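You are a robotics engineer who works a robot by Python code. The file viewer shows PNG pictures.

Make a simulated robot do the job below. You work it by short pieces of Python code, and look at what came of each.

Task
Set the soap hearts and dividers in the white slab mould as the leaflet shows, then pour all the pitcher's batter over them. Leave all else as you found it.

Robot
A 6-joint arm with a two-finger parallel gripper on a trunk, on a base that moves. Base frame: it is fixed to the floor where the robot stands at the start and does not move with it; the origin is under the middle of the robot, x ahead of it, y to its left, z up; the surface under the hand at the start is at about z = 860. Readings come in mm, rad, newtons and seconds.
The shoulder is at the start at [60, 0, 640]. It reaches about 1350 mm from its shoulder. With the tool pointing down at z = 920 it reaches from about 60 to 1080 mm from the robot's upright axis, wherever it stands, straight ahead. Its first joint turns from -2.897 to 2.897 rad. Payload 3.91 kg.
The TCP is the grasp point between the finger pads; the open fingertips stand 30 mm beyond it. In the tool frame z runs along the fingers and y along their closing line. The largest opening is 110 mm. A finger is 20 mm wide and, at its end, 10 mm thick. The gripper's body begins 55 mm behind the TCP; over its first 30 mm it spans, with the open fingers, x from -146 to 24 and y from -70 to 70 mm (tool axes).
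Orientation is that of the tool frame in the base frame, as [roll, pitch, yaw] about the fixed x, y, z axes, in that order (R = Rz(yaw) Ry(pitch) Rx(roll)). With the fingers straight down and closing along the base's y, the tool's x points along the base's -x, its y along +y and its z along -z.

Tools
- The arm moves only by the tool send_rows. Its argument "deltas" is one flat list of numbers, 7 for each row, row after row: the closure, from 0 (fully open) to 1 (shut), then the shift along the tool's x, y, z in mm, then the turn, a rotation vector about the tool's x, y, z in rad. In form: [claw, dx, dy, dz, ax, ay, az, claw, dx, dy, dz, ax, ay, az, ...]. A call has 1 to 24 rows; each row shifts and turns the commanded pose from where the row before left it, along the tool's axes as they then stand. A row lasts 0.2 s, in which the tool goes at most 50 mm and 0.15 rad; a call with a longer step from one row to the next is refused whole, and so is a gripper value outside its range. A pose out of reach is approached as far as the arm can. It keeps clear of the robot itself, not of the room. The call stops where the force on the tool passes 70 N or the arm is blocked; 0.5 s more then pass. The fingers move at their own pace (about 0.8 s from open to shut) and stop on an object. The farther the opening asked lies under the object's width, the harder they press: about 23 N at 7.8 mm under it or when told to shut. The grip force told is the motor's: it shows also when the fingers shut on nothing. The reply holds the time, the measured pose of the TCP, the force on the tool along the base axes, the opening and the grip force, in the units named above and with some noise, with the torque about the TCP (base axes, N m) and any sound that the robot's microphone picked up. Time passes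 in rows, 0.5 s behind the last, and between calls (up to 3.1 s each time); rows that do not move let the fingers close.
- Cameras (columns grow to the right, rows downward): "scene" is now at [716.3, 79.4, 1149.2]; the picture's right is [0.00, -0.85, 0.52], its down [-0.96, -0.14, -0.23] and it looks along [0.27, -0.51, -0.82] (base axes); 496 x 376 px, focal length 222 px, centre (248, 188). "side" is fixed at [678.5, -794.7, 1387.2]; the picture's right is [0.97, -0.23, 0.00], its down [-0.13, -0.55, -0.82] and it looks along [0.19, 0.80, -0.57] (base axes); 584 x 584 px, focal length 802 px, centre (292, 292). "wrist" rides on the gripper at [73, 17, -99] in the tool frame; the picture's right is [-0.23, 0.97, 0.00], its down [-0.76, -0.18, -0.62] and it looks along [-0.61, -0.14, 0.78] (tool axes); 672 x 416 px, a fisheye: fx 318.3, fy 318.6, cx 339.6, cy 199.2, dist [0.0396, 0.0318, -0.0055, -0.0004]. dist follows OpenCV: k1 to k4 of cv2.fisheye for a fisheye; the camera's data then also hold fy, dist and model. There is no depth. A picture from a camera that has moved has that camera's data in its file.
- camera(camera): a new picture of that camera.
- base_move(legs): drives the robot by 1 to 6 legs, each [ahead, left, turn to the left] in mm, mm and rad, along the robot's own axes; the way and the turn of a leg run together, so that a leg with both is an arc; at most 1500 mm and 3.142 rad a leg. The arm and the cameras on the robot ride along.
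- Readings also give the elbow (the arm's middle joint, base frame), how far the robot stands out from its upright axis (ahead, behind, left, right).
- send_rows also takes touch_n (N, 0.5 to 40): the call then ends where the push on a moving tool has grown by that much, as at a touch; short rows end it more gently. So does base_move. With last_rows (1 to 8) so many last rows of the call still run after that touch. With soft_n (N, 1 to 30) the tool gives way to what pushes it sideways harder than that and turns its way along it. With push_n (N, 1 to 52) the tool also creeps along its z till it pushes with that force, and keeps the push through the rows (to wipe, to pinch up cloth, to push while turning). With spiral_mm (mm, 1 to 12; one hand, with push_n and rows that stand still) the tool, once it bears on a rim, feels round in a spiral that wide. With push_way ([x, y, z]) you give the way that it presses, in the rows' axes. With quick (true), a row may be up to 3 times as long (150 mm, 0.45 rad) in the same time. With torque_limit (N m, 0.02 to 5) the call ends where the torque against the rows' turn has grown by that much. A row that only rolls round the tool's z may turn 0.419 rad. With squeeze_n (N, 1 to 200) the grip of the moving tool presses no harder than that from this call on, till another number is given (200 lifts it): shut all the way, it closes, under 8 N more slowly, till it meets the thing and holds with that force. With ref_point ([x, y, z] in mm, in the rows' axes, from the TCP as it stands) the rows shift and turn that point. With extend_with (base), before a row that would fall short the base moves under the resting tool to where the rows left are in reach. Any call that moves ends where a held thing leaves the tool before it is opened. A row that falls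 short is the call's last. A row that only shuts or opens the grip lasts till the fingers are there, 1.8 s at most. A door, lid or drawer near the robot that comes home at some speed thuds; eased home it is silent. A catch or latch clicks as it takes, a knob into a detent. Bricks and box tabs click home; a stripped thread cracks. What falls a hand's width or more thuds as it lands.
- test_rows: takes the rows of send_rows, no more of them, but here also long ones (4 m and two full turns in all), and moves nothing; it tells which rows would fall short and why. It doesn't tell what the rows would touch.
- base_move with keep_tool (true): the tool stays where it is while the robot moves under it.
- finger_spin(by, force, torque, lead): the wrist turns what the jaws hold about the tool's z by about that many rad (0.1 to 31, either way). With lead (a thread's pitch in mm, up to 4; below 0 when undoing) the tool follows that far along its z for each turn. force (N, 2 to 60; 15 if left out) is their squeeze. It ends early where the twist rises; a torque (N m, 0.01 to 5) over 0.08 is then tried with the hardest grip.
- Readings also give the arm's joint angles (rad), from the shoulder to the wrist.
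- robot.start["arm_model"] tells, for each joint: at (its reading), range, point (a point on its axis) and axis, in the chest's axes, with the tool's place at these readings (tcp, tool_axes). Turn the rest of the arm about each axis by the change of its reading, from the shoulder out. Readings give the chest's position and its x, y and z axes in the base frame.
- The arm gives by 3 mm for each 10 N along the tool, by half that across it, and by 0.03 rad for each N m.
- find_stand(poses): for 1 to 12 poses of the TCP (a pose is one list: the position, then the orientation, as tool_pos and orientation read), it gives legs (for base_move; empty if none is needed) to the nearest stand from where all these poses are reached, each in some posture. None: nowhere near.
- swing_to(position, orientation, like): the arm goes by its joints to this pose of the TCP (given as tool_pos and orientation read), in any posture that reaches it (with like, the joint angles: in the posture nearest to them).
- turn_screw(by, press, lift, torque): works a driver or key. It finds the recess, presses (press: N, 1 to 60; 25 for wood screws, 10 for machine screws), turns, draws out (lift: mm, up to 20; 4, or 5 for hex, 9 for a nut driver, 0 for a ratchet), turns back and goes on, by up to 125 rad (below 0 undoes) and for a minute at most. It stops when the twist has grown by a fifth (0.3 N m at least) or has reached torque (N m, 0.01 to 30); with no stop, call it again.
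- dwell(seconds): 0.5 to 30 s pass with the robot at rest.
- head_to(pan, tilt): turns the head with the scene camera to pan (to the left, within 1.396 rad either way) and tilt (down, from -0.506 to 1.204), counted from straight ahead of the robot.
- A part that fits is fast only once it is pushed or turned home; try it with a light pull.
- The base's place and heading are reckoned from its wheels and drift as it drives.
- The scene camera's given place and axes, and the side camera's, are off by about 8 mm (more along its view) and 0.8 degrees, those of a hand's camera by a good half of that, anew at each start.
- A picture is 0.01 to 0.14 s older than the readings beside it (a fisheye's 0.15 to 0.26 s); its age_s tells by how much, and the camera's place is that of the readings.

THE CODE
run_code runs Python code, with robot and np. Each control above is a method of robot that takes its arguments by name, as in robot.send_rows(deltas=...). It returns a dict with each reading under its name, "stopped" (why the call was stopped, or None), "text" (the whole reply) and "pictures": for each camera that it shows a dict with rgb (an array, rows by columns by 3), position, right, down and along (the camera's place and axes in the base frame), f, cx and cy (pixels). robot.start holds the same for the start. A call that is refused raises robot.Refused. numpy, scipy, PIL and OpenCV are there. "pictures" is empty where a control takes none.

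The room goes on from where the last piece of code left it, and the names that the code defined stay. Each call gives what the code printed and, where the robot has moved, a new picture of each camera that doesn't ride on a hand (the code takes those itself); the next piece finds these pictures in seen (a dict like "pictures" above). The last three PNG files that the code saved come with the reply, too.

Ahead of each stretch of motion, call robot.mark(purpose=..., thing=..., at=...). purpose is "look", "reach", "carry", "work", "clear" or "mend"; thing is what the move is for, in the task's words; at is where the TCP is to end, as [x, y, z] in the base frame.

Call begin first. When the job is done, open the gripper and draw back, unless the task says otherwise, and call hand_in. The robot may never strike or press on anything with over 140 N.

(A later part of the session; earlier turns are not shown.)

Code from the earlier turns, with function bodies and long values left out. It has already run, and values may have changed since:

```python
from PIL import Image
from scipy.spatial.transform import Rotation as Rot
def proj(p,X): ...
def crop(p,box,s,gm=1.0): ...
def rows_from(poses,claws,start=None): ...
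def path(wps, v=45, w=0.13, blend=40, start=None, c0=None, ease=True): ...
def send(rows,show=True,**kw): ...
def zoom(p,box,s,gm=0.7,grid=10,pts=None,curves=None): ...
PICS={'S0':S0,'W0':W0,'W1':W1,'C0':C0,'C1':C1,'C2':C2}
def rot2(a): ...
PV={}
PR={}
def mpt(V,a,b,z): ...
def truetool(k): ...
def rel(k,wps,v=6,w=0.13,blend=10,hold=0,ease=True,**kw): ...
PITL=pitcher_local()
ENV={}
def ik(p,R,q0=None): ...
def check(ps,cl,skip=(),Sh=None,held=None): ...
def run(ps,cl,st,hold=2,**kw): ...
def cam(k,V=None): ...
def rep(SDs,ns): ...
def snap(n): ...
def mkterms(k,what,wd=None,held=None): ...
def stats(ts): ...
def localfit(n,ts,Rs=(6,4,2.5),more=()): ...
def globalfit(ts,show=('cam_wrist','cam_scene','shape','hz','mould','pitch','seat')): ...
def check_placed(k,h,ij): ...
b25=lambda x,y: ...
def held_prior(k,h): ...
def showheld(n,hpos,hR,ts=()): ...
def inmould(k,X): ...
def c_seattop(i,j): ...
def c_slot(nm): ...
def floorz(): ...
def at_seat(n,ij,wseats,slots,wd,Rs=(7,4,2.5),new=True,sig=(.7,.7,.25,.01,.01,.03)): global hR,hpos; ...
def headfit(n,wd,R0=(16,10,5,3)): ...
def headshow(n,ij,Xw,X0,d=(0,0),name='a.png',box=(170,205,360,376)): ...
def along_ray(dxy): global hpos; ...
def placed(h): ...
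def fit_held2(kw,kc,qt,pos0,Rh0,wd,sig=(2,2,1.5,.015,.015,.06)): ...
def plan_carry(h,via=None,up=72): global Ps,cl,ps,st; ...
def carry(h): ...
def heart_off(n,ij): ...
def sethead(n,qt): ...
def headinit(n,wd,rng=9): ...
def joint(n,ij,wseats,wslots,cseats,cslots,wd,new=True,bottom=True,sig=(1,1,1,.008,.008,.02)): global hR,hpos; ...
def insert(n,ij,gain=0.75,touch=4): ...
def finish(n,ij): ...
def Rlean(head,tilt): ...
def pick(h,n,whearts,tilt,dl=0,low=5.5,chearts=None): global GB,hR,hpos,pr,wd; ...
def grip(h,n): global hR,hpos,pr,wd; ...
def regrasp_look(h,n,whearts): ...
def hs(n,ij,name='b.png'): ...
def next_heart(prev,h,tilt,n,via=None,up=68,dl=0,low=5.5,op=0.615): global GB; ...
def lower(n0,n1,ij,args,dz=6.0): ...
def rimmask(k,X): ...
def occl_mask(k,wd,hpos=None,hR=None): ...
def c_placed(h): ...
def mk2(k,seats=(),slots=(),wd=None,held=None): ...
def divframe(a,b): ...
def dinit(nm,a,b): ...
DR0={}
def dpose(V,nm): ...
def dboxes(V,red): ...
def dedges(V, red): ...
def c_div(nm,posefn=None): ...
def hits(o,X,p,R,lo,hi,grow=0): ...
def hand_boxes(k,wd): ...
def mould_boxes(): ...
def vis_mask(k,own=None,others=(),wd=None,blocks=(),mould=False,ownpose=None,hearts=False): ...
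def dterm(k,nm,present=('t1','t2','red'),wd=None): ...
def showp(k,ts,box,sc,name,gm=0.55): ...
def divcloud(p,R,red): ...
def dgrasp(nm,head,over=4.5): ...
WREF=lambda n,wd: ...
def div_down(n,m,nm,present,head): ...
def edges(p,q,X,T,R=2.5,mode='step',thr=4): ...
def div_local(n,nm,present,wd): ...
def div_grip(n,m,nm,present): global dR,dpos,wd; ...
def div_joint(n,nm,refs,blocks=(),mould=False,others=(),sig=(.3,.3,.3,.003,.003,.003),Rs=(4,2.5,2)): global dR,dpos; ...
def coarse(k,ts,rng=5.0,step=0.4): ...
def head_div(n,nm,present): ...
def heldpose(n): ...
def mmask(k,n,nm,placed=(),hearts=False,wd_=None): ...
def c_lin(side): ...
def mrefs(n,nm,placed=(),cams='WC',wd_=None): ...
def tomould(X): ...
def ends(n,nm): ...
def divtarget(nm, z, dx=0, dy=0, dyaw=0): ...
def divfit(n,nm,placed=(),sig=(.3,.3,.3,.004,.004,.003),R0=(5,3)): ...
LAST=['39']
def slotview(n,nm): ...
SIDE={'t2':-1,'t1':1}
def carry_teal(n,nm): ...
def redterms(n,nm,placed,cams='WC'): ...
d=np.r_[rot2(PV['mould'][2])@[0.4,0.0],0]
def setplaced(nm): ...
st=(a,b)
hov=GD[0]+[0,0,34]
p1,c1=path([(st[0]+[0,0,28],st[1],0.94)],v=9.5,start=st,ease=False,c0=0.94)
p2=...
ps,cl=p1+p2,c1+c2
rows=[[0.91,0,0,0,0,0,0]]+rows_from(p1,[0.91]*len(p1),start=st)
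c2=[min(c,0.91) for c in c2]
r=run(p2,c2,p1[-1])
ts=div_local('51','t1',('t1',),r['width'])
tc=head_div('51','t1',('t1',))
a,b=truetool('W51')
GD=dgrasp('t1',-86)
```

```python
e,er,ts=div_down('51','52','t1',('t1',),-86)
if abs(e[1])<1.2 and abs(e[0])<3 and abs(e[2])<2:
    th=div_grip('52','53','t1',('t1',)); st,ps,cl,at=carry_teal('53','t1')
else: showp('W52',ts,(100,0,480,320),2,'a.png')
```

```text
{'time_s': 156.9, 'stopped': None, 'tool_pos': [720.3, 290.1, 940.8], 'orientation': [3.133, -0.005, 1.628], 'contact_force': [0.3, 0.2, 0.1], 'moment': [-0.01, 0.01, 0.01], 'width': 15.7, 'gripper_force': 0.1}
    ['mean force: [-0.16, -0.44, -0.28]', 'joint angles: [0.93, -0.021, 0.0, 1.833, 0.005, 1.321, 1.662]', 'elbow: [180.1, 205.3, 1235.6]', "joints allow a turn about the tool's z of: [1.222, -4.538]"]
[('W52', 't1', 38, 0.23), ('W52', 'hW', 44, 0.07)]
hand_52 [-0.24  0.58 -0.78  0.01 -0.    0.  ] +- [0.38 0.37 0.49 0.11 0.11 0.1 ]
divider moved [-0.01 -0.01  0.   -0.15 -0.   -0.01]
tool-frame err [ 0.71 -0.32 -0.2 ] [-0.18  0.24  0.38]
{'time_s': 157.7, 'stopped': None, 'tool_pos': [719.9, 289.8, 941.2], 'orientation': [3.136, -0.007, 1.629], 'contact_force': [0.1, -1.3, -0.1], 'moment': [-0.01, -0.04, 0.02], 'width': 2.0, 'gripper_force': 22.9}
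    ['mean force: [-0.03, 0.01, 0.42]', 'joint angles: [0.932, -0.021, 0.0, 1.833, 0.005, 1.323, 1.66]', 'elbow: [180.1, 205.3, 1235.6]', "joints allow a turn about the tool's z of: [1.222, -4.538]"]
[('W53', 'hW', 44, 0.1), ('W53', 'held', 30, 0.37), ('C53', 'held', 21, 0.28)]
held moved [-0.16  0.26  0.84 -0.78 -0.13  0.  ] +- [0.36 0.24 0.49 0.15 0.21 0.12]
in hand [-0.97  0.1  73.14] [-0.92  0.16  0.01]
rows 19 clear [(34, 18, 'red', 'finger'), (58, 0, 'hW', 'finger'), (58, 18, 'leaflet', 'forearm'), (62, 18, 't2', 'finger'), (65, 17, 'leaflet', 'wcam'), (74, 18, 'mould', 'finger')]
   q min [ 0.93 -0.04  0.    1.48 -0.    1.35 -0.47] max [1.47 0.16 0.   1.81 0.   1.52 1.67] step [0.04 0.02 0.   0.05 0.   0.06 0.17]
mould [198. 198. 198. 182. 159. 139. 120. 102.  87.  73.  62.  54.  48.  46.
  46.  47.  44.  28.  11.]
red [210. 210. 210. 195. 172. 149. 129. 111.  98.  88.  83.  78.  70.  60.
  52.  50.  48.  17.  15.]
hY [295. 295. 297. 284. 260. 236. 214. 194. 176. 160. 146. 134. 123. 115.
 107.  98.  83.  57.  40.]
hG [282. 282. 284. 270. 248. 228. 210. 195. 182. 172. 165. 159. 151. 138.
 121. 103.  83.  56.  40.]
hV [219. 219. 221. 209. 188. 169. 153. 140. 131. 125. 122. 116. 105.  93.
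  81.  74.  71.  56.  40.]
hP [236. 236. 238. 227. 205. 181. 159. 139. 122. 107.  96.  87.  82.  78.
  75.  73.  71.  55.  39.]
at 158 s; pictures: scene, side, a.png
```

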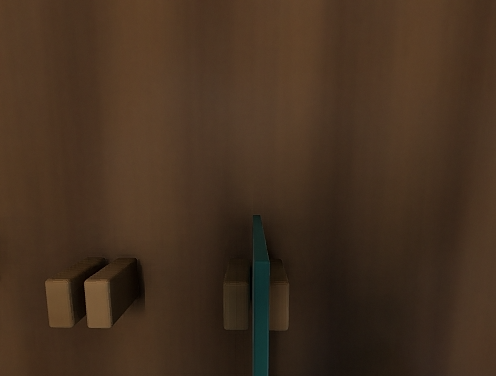

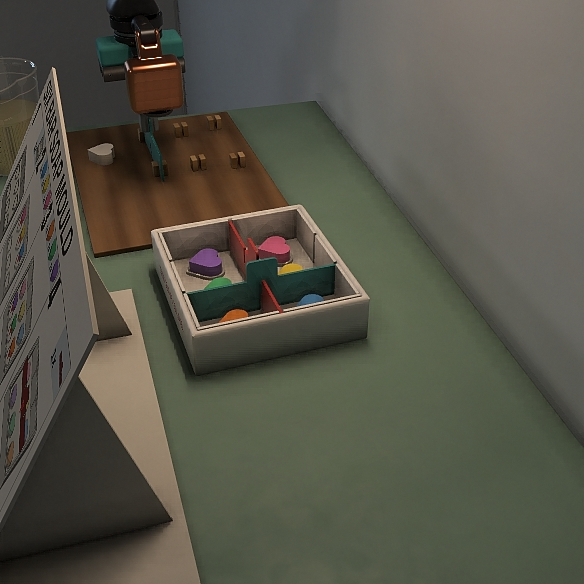

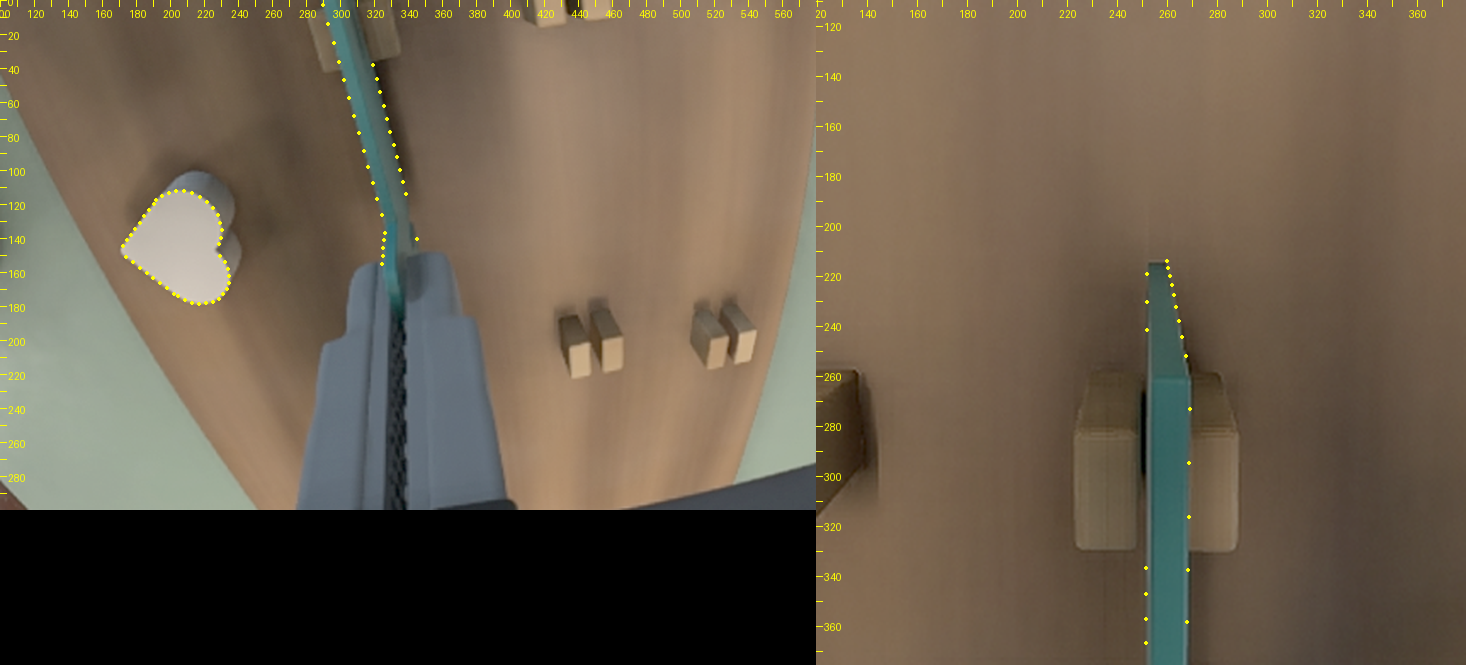

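```python
robot.mark(purpose='carry',thing='teal divider',at=at)
r=run(ps,cl,st); snap('54')
LAST[0]='0'
E=divfit('54','t1',placed=('red','t2'),sig=(.5,.5,.5,.01,.005,.005),R0=(8,5,3)); slotview('54','t1')
```

```text
{'time_s': 162.0, 'stopped': None, 'tool_pos': [785.7, -62.2, 1000.6], 'orientation': [3.14, 0.009, -3.06], 'contact_force': [-0.3, 0.0, -0.1], 'moment': [-0.01, -0.04, 0.05], 'width': 2.0, 'gripper_force': 23.1}
    ['mean force: [0.45, -0.08, -0.81]', 'joint angles: [1.473, 0.155, 0.0, 1.52, 0.005, 1.456, -0.475]', 'elbow: [273.4, 150.1, 1219.0]', "joints allow a turn about the tool's z of: [3.491, -2.443]"]
   true [ 784.36  -62.07 1003.49] err [-0.15  0.14  4.85] [-0.07 -0.69  0.13]
[('W54', 'setP', 43, 0.25), ('W54', 'setB', 29, 0.53), ('W54', 'setY', 18, 0.65), ('W54', 'setO', 36, 0.27), ('W54', 'setG', 35, 0.39), ('W54', 'setV', 38, 0.68), ('W54', 'slotF-', 3, 0.34), ('W54', 'slotR', 8, 0.2), ('C54', 'setP', 44, 0.33), ('C54', 'setB', 31, 0.27), ('C54', 'setY', 35, 0.64), ('C54', 'slotL', 8, 0.29), ('W54', 'held', 32, 0.5), ('C54', 'held', 31, 0.4)]
held moved [ 0.5   0.51  0.26  0.86 -0.01 -0.18] +- [0.25 0.14 0.42 0.15 0.24 0.11]
in hand [-0.55 -0.27 72.7 ] [-0.06  0.11 -0.24]
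hand [ 0.48 -0.35  1.42  0.   -0.02  0.12]
ends bottom [-83.73  30.89 931.04] [ 85.43  30.91 933.46]  top [-84.3   30.93 971.04] [ 84.86  30.94 973.45]
at 162 s; pictures: scene, side, a.png, b.png, c.png
```

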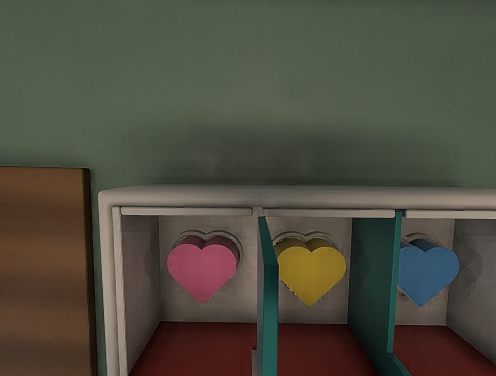

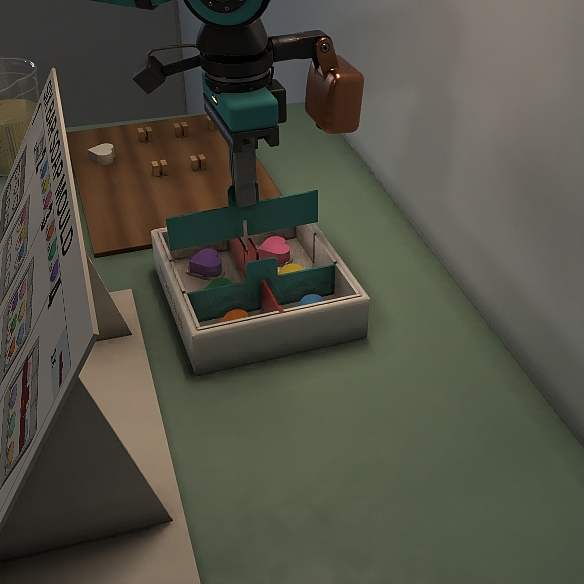

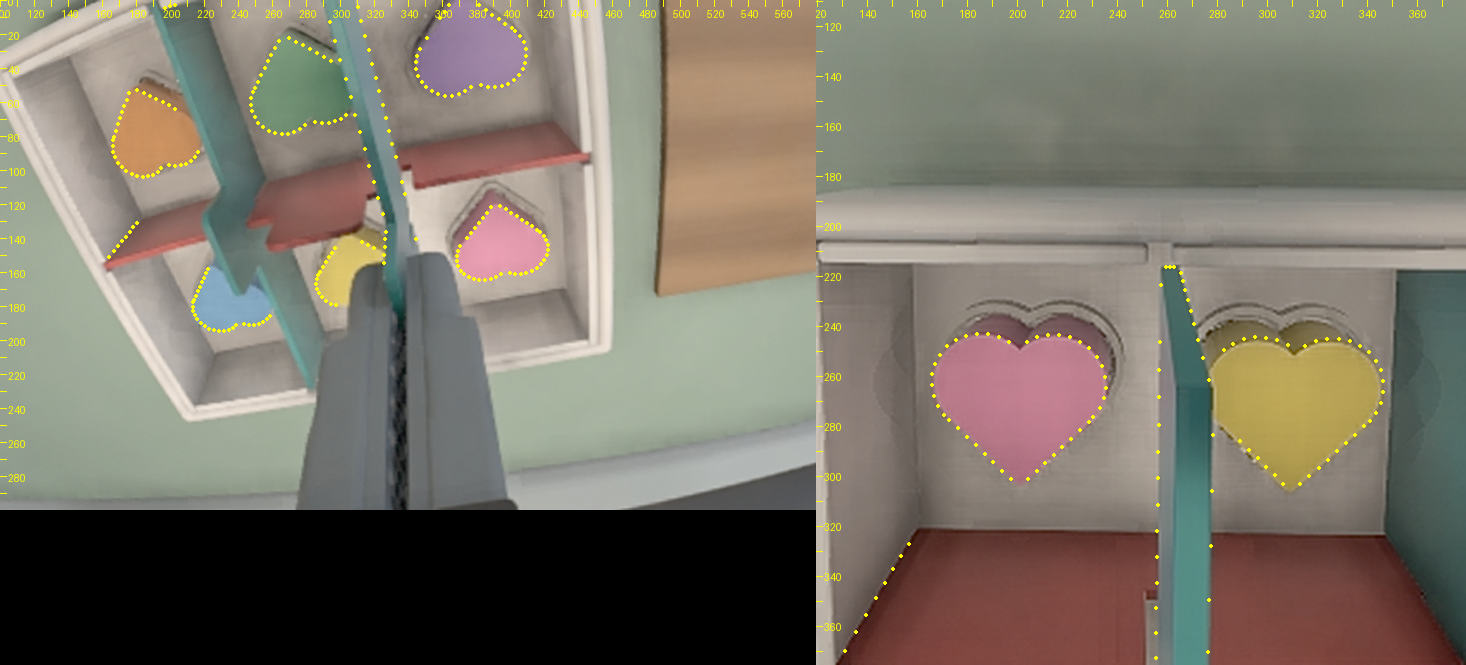

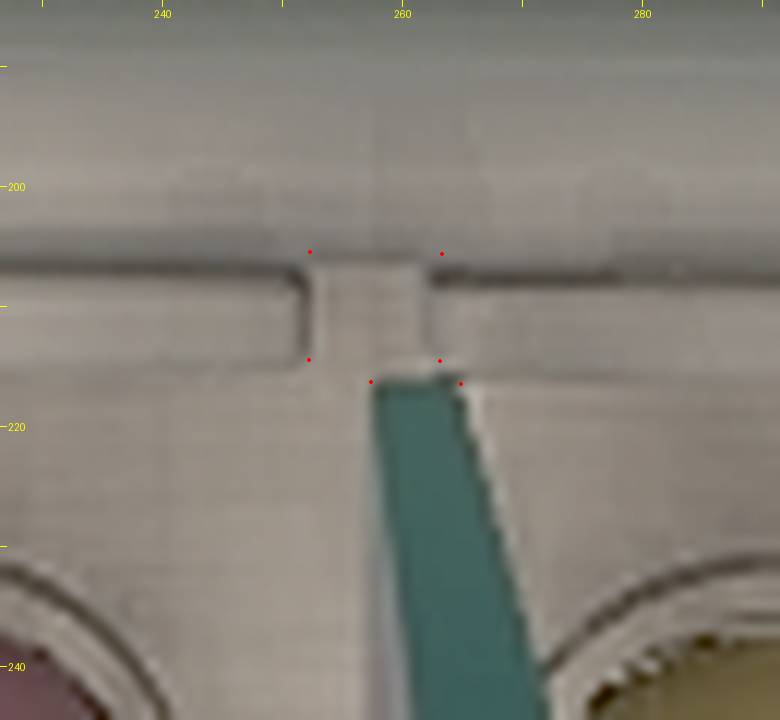

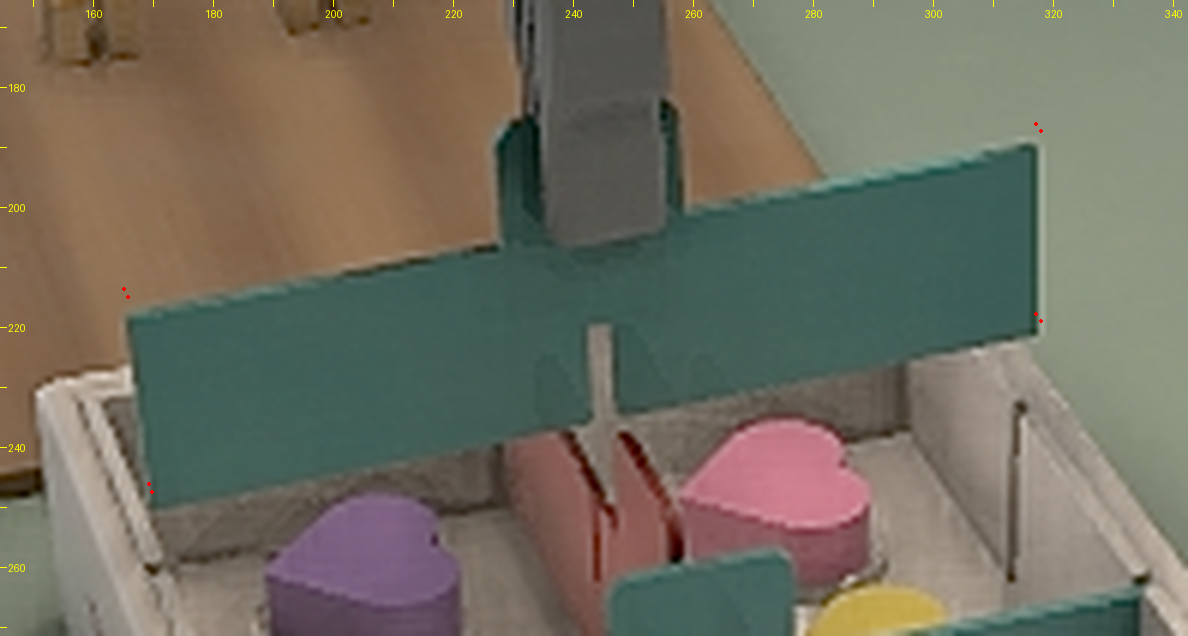

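```python
T=divtarget('t1',918.3,dy=0.3)
a,b=truetool('W54'); print(T[0]-a,np.degrees((T[1]*b.inv()).as_rotvec()))
r=rel('W54',[(T[0]+[0,0,5],T[1],1),(T[0],T[1],1)],v=4,blend=2,hold=2); snap('55'); E=divfit('55','t1',placed=('red','t2')); slotview('55','t1')
```

```text
[  0.13   0.83 -13.93] [-0.01  0.82 -0.01]
{'time_s': 163.5, 'stopped': None, 'tool_pos': [788.2, -60.3, 985.6], 'orientation': [-3.141, -0.01, -3.059], 'contact_force': [-0.9, 0.6, 0.9], 'moment': [-0.03, -0.02, -0.02], 'width': 2.0, 'gripper_force': 22.9}
    ['mean force: [-0.41, -0.56, 0.98]', 'joint angles: [1.468, 0.164, 0.0, 1.536, -0.003, 1.447, -0.468]', 'elbow: [278.8, 148.6, 1218.1]', "joints allow a turn about the tool's z of: [3.491, -2.443]"]
[('W55', 'setP', 44, 0.61), ('W55', 'setB', 28, 0.47), ('W55', 'setY', 14, 0.42), ('W55', 'setO', 35, 0.33), ('W55', 'setG', 39, 0.52), ('W55', 'setV', 41, 0.74), ('W55', 'slotF-', 6, 0.32), ('W55', 'slotR', 8, 0.24), ('C55', 'setP', 44, 0.49), ('C55', 'setB', 27, 0.15), ('C55', 'setY', 32, 0.64), ('C55', 'slotL', 4, 0.38), ('W55', 'held', 34, 0.52), ('C55', 'held', 31, 0.24)]
held moved [-0.24 -0.15 -0.   -0.08 -0.16  0.21] +- [0.19 0.11 0.27 0.12 0.2  0.09]
in hand [-0.88 -0.11 72.59] [-0.2  -0.11 -0.05]
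hand [-0.56 -1.69  0.34 -0.02 -0.06  0.04]
ends bottom [-83.73  31.7  916.8 ] [ 85.44  32.19 915.29]  top [-83.37  31.65 956.8 ] [ 85.8   32.14 955.28]
at 164 s; pictures: scene, side, a.png, b.png, c.png
```

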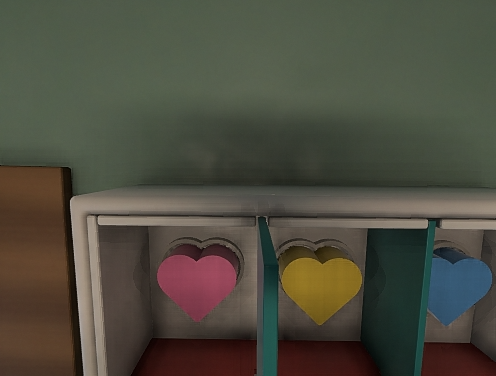

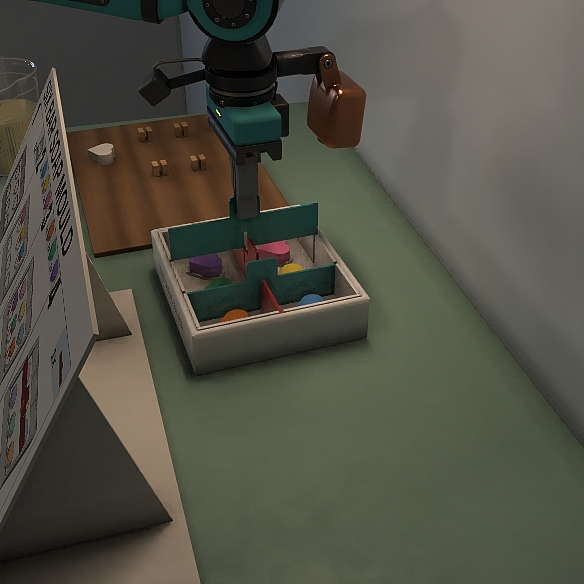

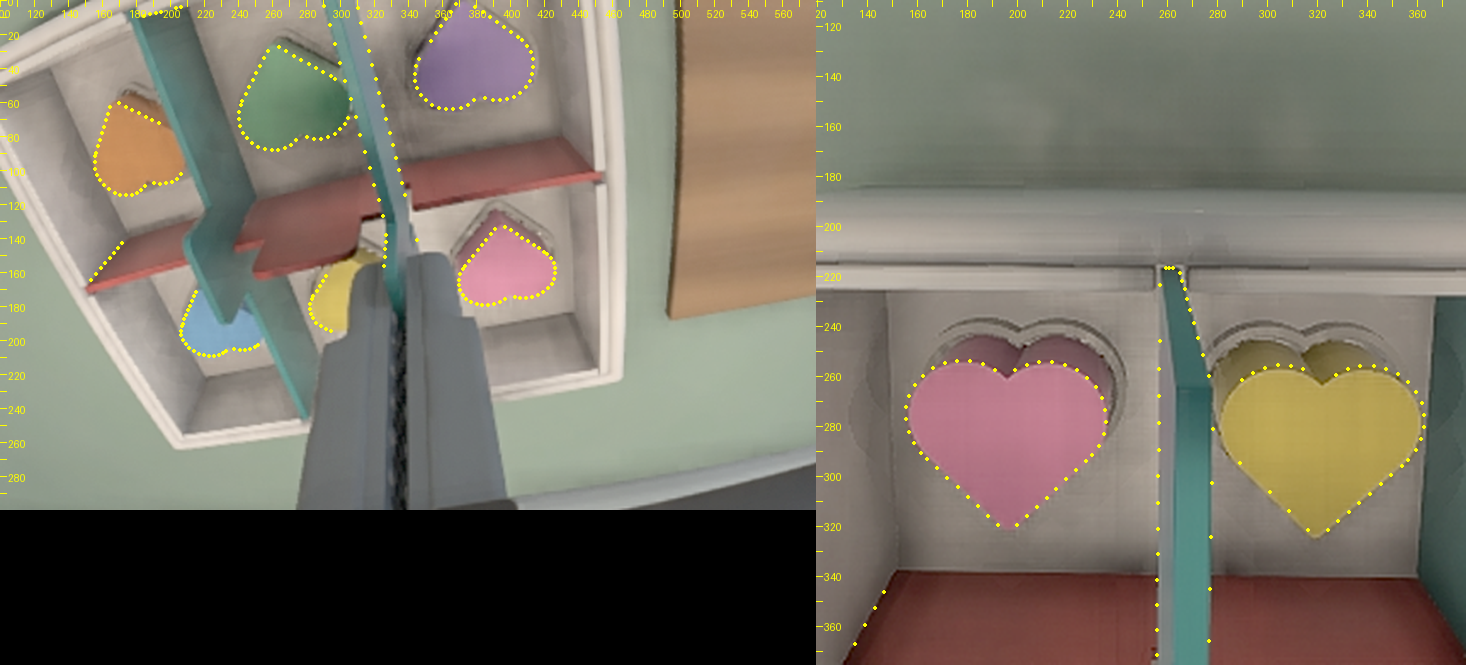

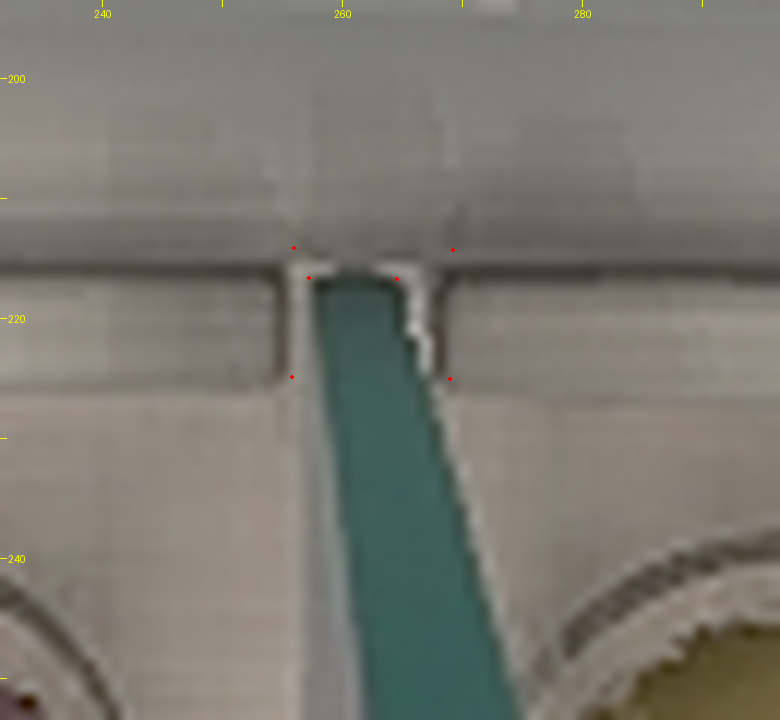

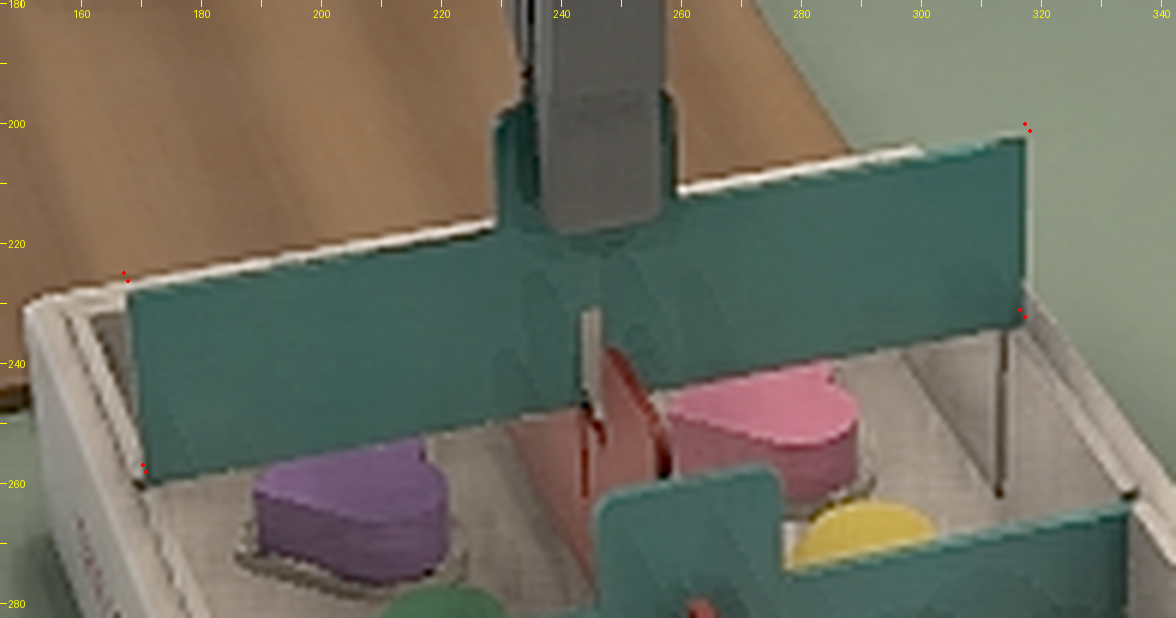

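```python
a,b=truetool('W55'); d=np.r_[rot2(PV['mould'][2])@[-0.7,-0.1],0]
r=rel('W55',[(a+d+[0,0,-0.5],b,1),(a+d+[0,0,-9],b,1)],v=1.5,blend=0.3,hold=2,ease=False,touch_n=3.5); snap('56'); E=divfit('56','t1',placed=('red','t2')); slotview('56','t1')
```

```text
{'time_s': 165.5, 'stopped': None, 'tool_pos': [787.9, -61.8, 976.9], 'orientation': [3.135, -0.012, -3.062], 'contact_force': [-0.2, 2.6, 0.9], 'moment': [0.15, 0.04, -0.08], 'width': 2.0, 'gripper_force': 23.1}
    ['mean force: [-0.22, 2.43, 0.1]', 'joint angles: [1.47, 0.166, 0.0, 1.55, 0.0, 1.435, -0.469]', 'elbow: [278.1, 145.8, 1216.2]', "joints allow a turn about the tool's z of: [3.491, -2.443]"]
[('W56', 'setP', 40, 0.15), ('W56', 'setB', 27, 0.38), ('W56', 'setY', 9, 0.6), ('W56', 'setO', 35, 0.37), ('W56', 'setG', 41, 0.46), ('W56', 'setV', 43, 0.73), ('W56', 'slotF-', 7, 0.71), ('W56', 'slotR', 8, 0.23), ('C56', 'setP', 44, 0.25), ('C56', 'setB', 11, 0.32), ('C56', 'setY', 37, 0.59), ('C56', 'slotL', 2, 0.62), ('W56', 'held', 34, 0.39), ('C56', 'held', 26, 0.17)]
held moved [ 0.09 -0.3  -0.02 -0.15  0.04 -0.05] +- [0.23 0.1  0.27 0.12 0.2  0.09]
in hand [-0.84  0.23 72.59] [-0.35 -0.07 -0.12]
hand [-0.47 -0.22 -0.32  0.04 -0.02  0.13]
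ends bottom [-84.32  31.73 907.15] [ 84.85  31.69 905.51]  top [-83.93  31.44 947.14] [ 85.23  31.39 945.51]
at 166 s; pictures: scene, side, a.png, b.png, c.png
```

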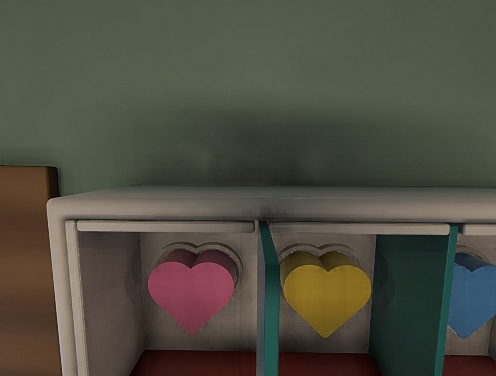

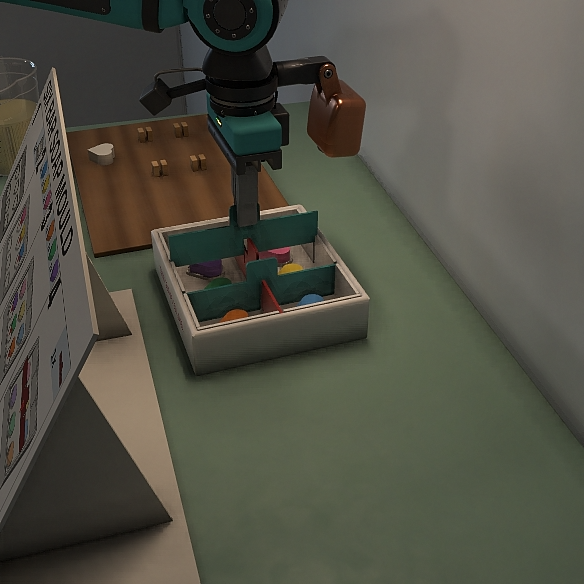

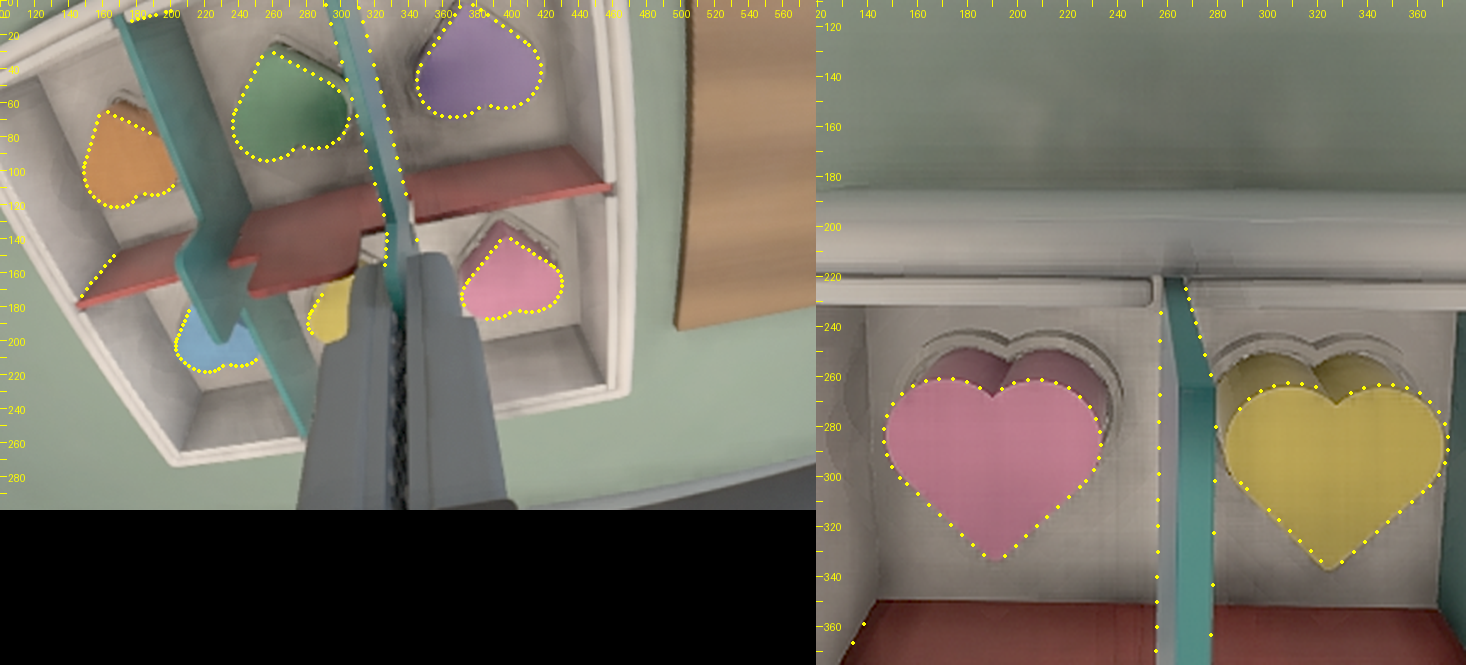

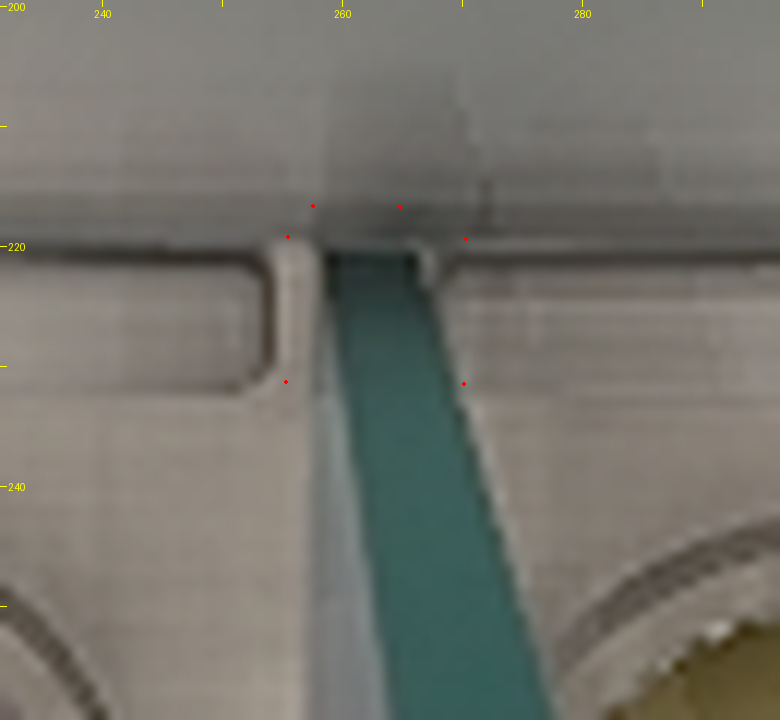

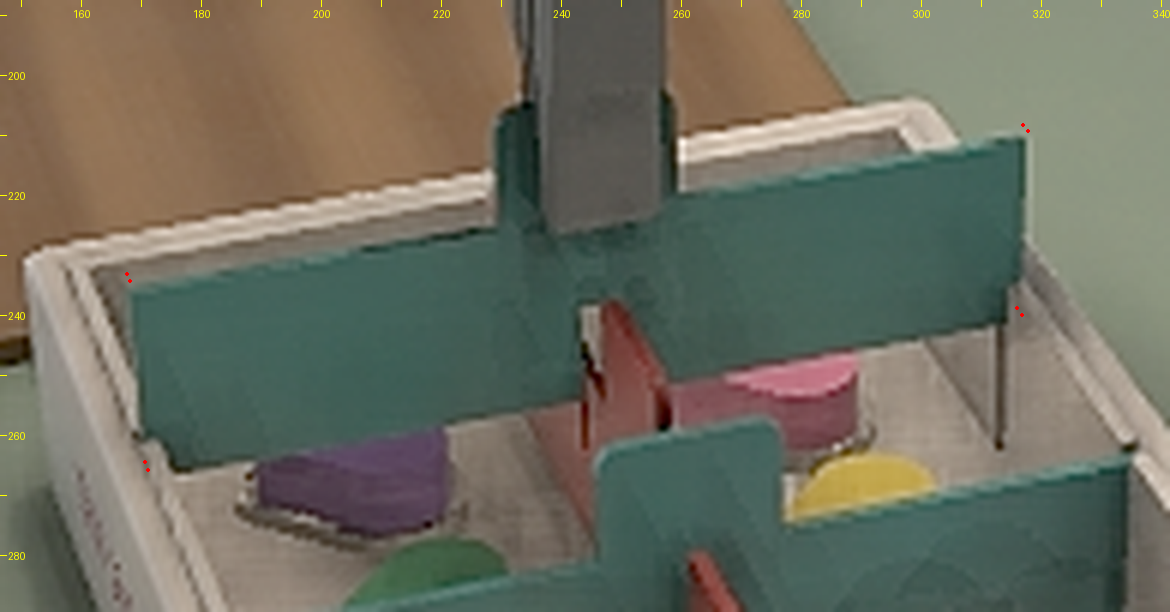

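```python
a,b=truetool('W56'); d=np.r_[rot2(PV['mould'][2])@[-0.5,1.1],0]
ps=[(a+d*min(1,z/5)+[0,0,-z],Rot.from_rotvec(np.radians([-0.15,-0.3,0])*min(1,z/10))*b) for z in (3,7,11,14,16,19,23,27,30,32,33.5,35,36.5,38,39.5)]
r=send(rows_from(ps,[1]*len(ps),start=(a,b)),touch_n=6); snap('57'); E=divfit('57','t1',placed=('red','t2')); slotview('57','t1')
```

```text
{'time_s': 168.8, 'stopped': "stopped in row 14: the force on the tool changed by as much as was asked; the commanded pose now lies on the row's line, as far along as the tool got", 'tool_pos': [786.4, -59.8, 943.5], 'orientation': [-3.138, -0.006, -3.058], 'contact_force': [-0.8, -0.4, 1.0], 'moment': [0.03, 0.03, -0.08], 'width': 2.0, 'gripper_force': 22.6}
    ['joint angles: [1.468, 0.166, 0.0, 1.611, -0.005, 1.365, -0.469]', 'elbow: [278.1, 145.8, 1216.2]', "joints allow a turn about the tool's z of: [3.491, -2.443]", "stopped in row 14: the force on the tool changed by as much as was asked; the commanded pose now lies on the row's line, as far along as the tool got"]
[('W57', 'setP', 28, 0.22), ('W57', 'setB', 15, 0.44), ('W57', 'setY', 3, 0.55), ('W57', 'setO', 31, 0.68), ('W57', 'setG', 41, 0.77), ('W57', 'setV', 44, 0.63), ('W57', 'slotF-', 6, 0.78), ('W57', 'slotR', 8, 0.17), ('C57', 'setP', 32, 0.27), ('C57', 'setY', 30, 0.31), ('W57', 'held', 32, 0.3), ('C57', 'held', 13, 0.34)]
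held moved [ 0.24  0.28 -0.17 -0.01  0.1  -0.06] +- [0.26 0.08 0.29 0.12 0.21 0.08]
in hand [-0.56  0.07 72.78] [-0.37  0.05 -0.19]
hand [ 0.13 -2.89 -0.06  0.16 -0.04  0.16]
ends bottom [-85.3   31.39 873.75] [ 83.87  32.2  873.43]  top [-85.23  31.3  913.75] [ 83.95  32.1  913.43]
at 169 s; pictures: scene, side, a.png, b.png, c.png
```

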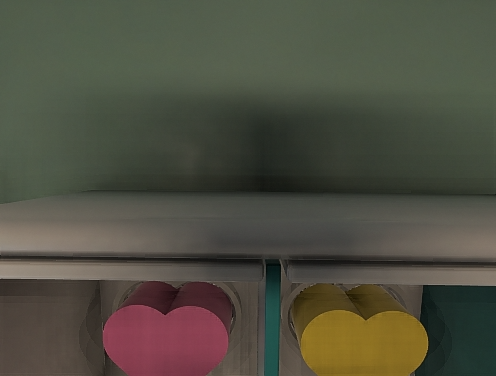

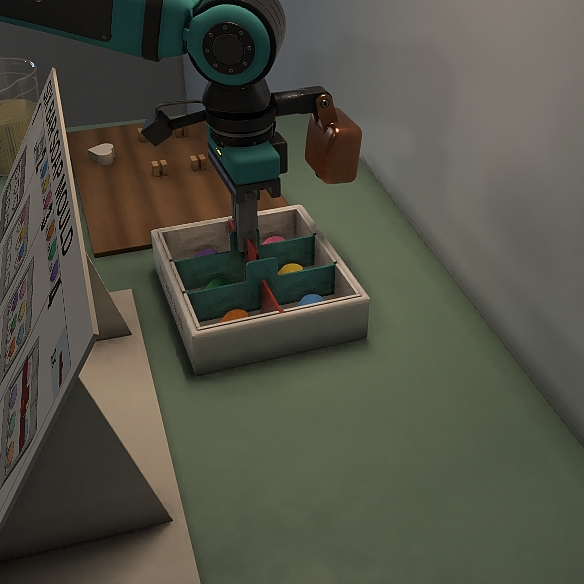

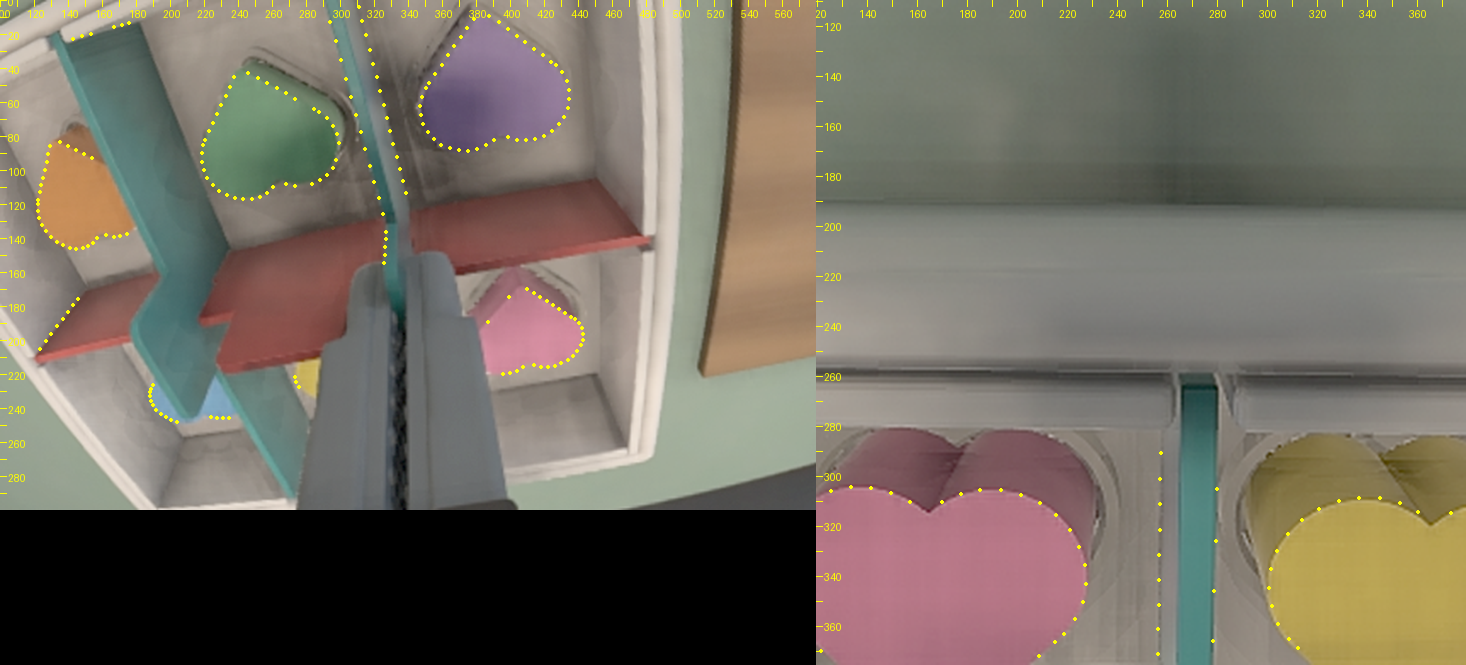

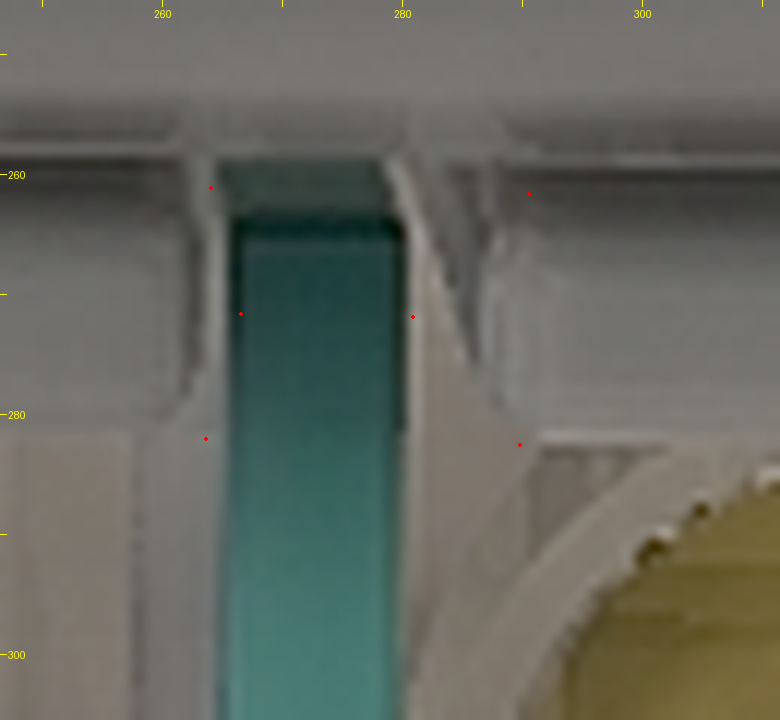

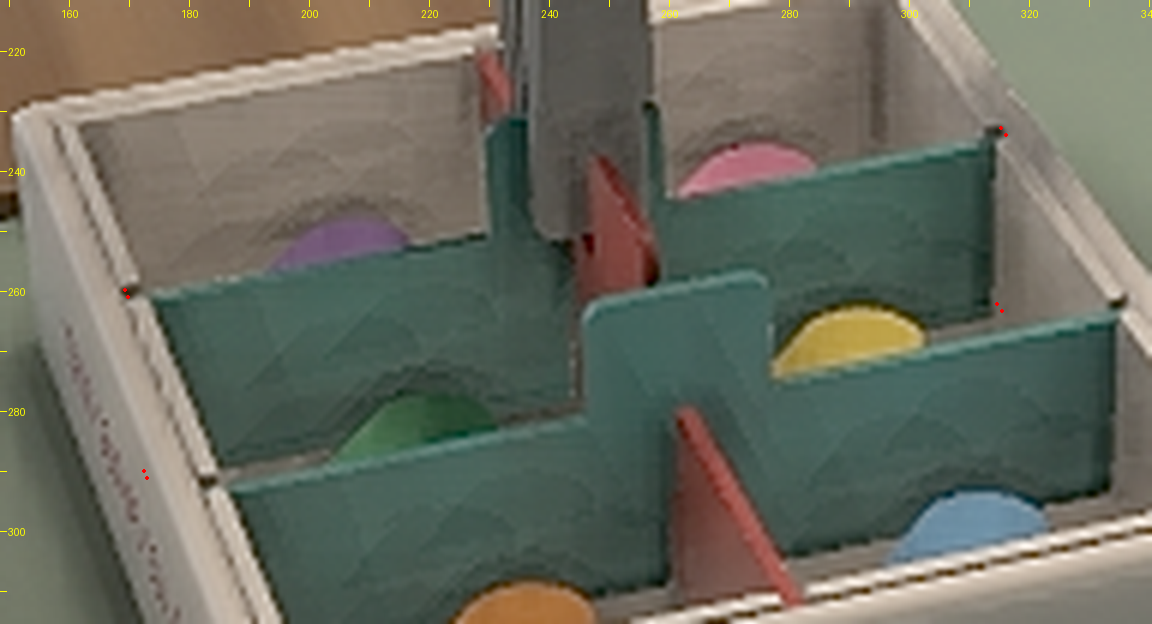

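```python
C3=np.array([525.4,334.8,930]); L=[]
for k in PICS:
    try: q=cam(k)
    except Exception as e: continue
    H,W=PICS[k]['rgb'].shape[:2]
    uv=proj(q,[C3,C3+[0,100,30],C3+[0,-80,70],C3+[0,0,-70]]); ins=((uv[:,0]>0)&(uv[:,0]<W)&(uv[:,1]>0)&(uv[:,1]<H)); dd=np.linalg.norm(q['position']-C3)
    if (C3-q['position'])@q['along']>0 and ins.sum()>=3 and not k.startswith('S'): L.append((k,int(ins.sum()),int(dd),np.round(q['position']).tolist()))
for l in L: print(l)
print(PITL.shape,PITL.min(0),PITL.max(0)); print(robot.start['arm_model'])
```

```text
('C1', 4, 285, [660.0, 187.0, 1134.0])
('C2', 4, 503, [402.0, -96.0, 1160.0])
('C3', 4, 233, [515.0, 416.0, 1149.0])
('W2', 4, 331, [344.0, 310.0, 1207.0])
('W18', 3, 213, [687.0, 457.0, 995.0])
('W23', 4, 329, [670.0, 39.0, 952.0])
('W23g', 4, 325, [668.0, 42.0, 922.0])
('W24g', 4, 325, [669.0, 43.0, 924.0])
('W24h', 4, 326, [669.0, 42.0, 926.0])
('W32', 3, 372, [770.0, 65.0, 1005.0])
('W32g', 3, 364, [769.0, 67.0, 975.0])
('W32h', 3, 364, [768.0, 67.0, 975.0])
('W51', 3, 246, [731.0, 361.0, 1063.0])
(2042, 3) [-100.  -54.    0.] [ 84.  54. 140.]
{'at': [-0.23928, -0.09896, 0.0, 1.62892, -0.00052, 1.61024, 0.23911], 'range': [[-2.86234, 2.86234], [-1.46608, 2.05949], [0.0, 0.0], [0.03491, 2.56563], [-2.86234, 2.86234], [-2.00713, 2.00713], [-3.00197, 3.00197]], 'point': [[-1.2, -0.2, -149.3], [-1.6, -0.2, 0.7], [-19.1, -4.5, 177.6], [-15.2, -3.4, 595.1], [152.8, 37.6, 648.9], [513.9, 125.6, 665.0], [514.2, 125.7, 595.0]], 'axis': [[0.0025, 0.0004, -1.0], [-0.2369, 0.9715, -0.0002], [0.0, 0.0, 0.0], [-0.2369, 0.9715, -0.0002], [0.9706, 0.2367, 0.0433], [-0.2369, 0.9715, -0.0007], [0.004, 0.0003, -1.0]], 'slides': [False, False, False, False, False, False, False], 'tcp': [514.7, 125.7, 460.0], 'tool_axes': [[-1.0, -0.0001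, -0.004], [-0.0001, 1.0, 0.0003], [0.004, 0.0003, -1.0]]}
at 169 s; pictures: none, as the robot has not moved
```

```python
def pview(k,sz=700):
    q=cam(k); uv=proj(q,[C3+[a,b,c] for a in (-60,60) for b in (-90,110) for c in (-75,75)]); H,W=PICS[k]['rgb'].shape[:2]
    lo=np.maximum(uv.min(0),0).astype(int); hi=np.minimum(uv.max(0),[W,H]).astype(int); s=sz/max(hi-lo)
    return zoom(PICS[k],(lo[0],lo[1],hi[0],hi[1]),s,0.7)
def mosaic(ims,name):
    o=Image.new('RGB',(sum(i.width for i in ims),max(i.height for i in ims))); x=0
    for i in ims: o.paste(i,(x,0)); x+=i.width
    o.save(name)
mosaic([pview('C1'),pview('C3')],'a.png'); mosaic([pview('W2'),pview('C2')],'b.png'); mosaic([pview('W18'),pview('W23')],'c.png')
```

```text
at 169 s; pictures: a.png, b.png, c.png
```

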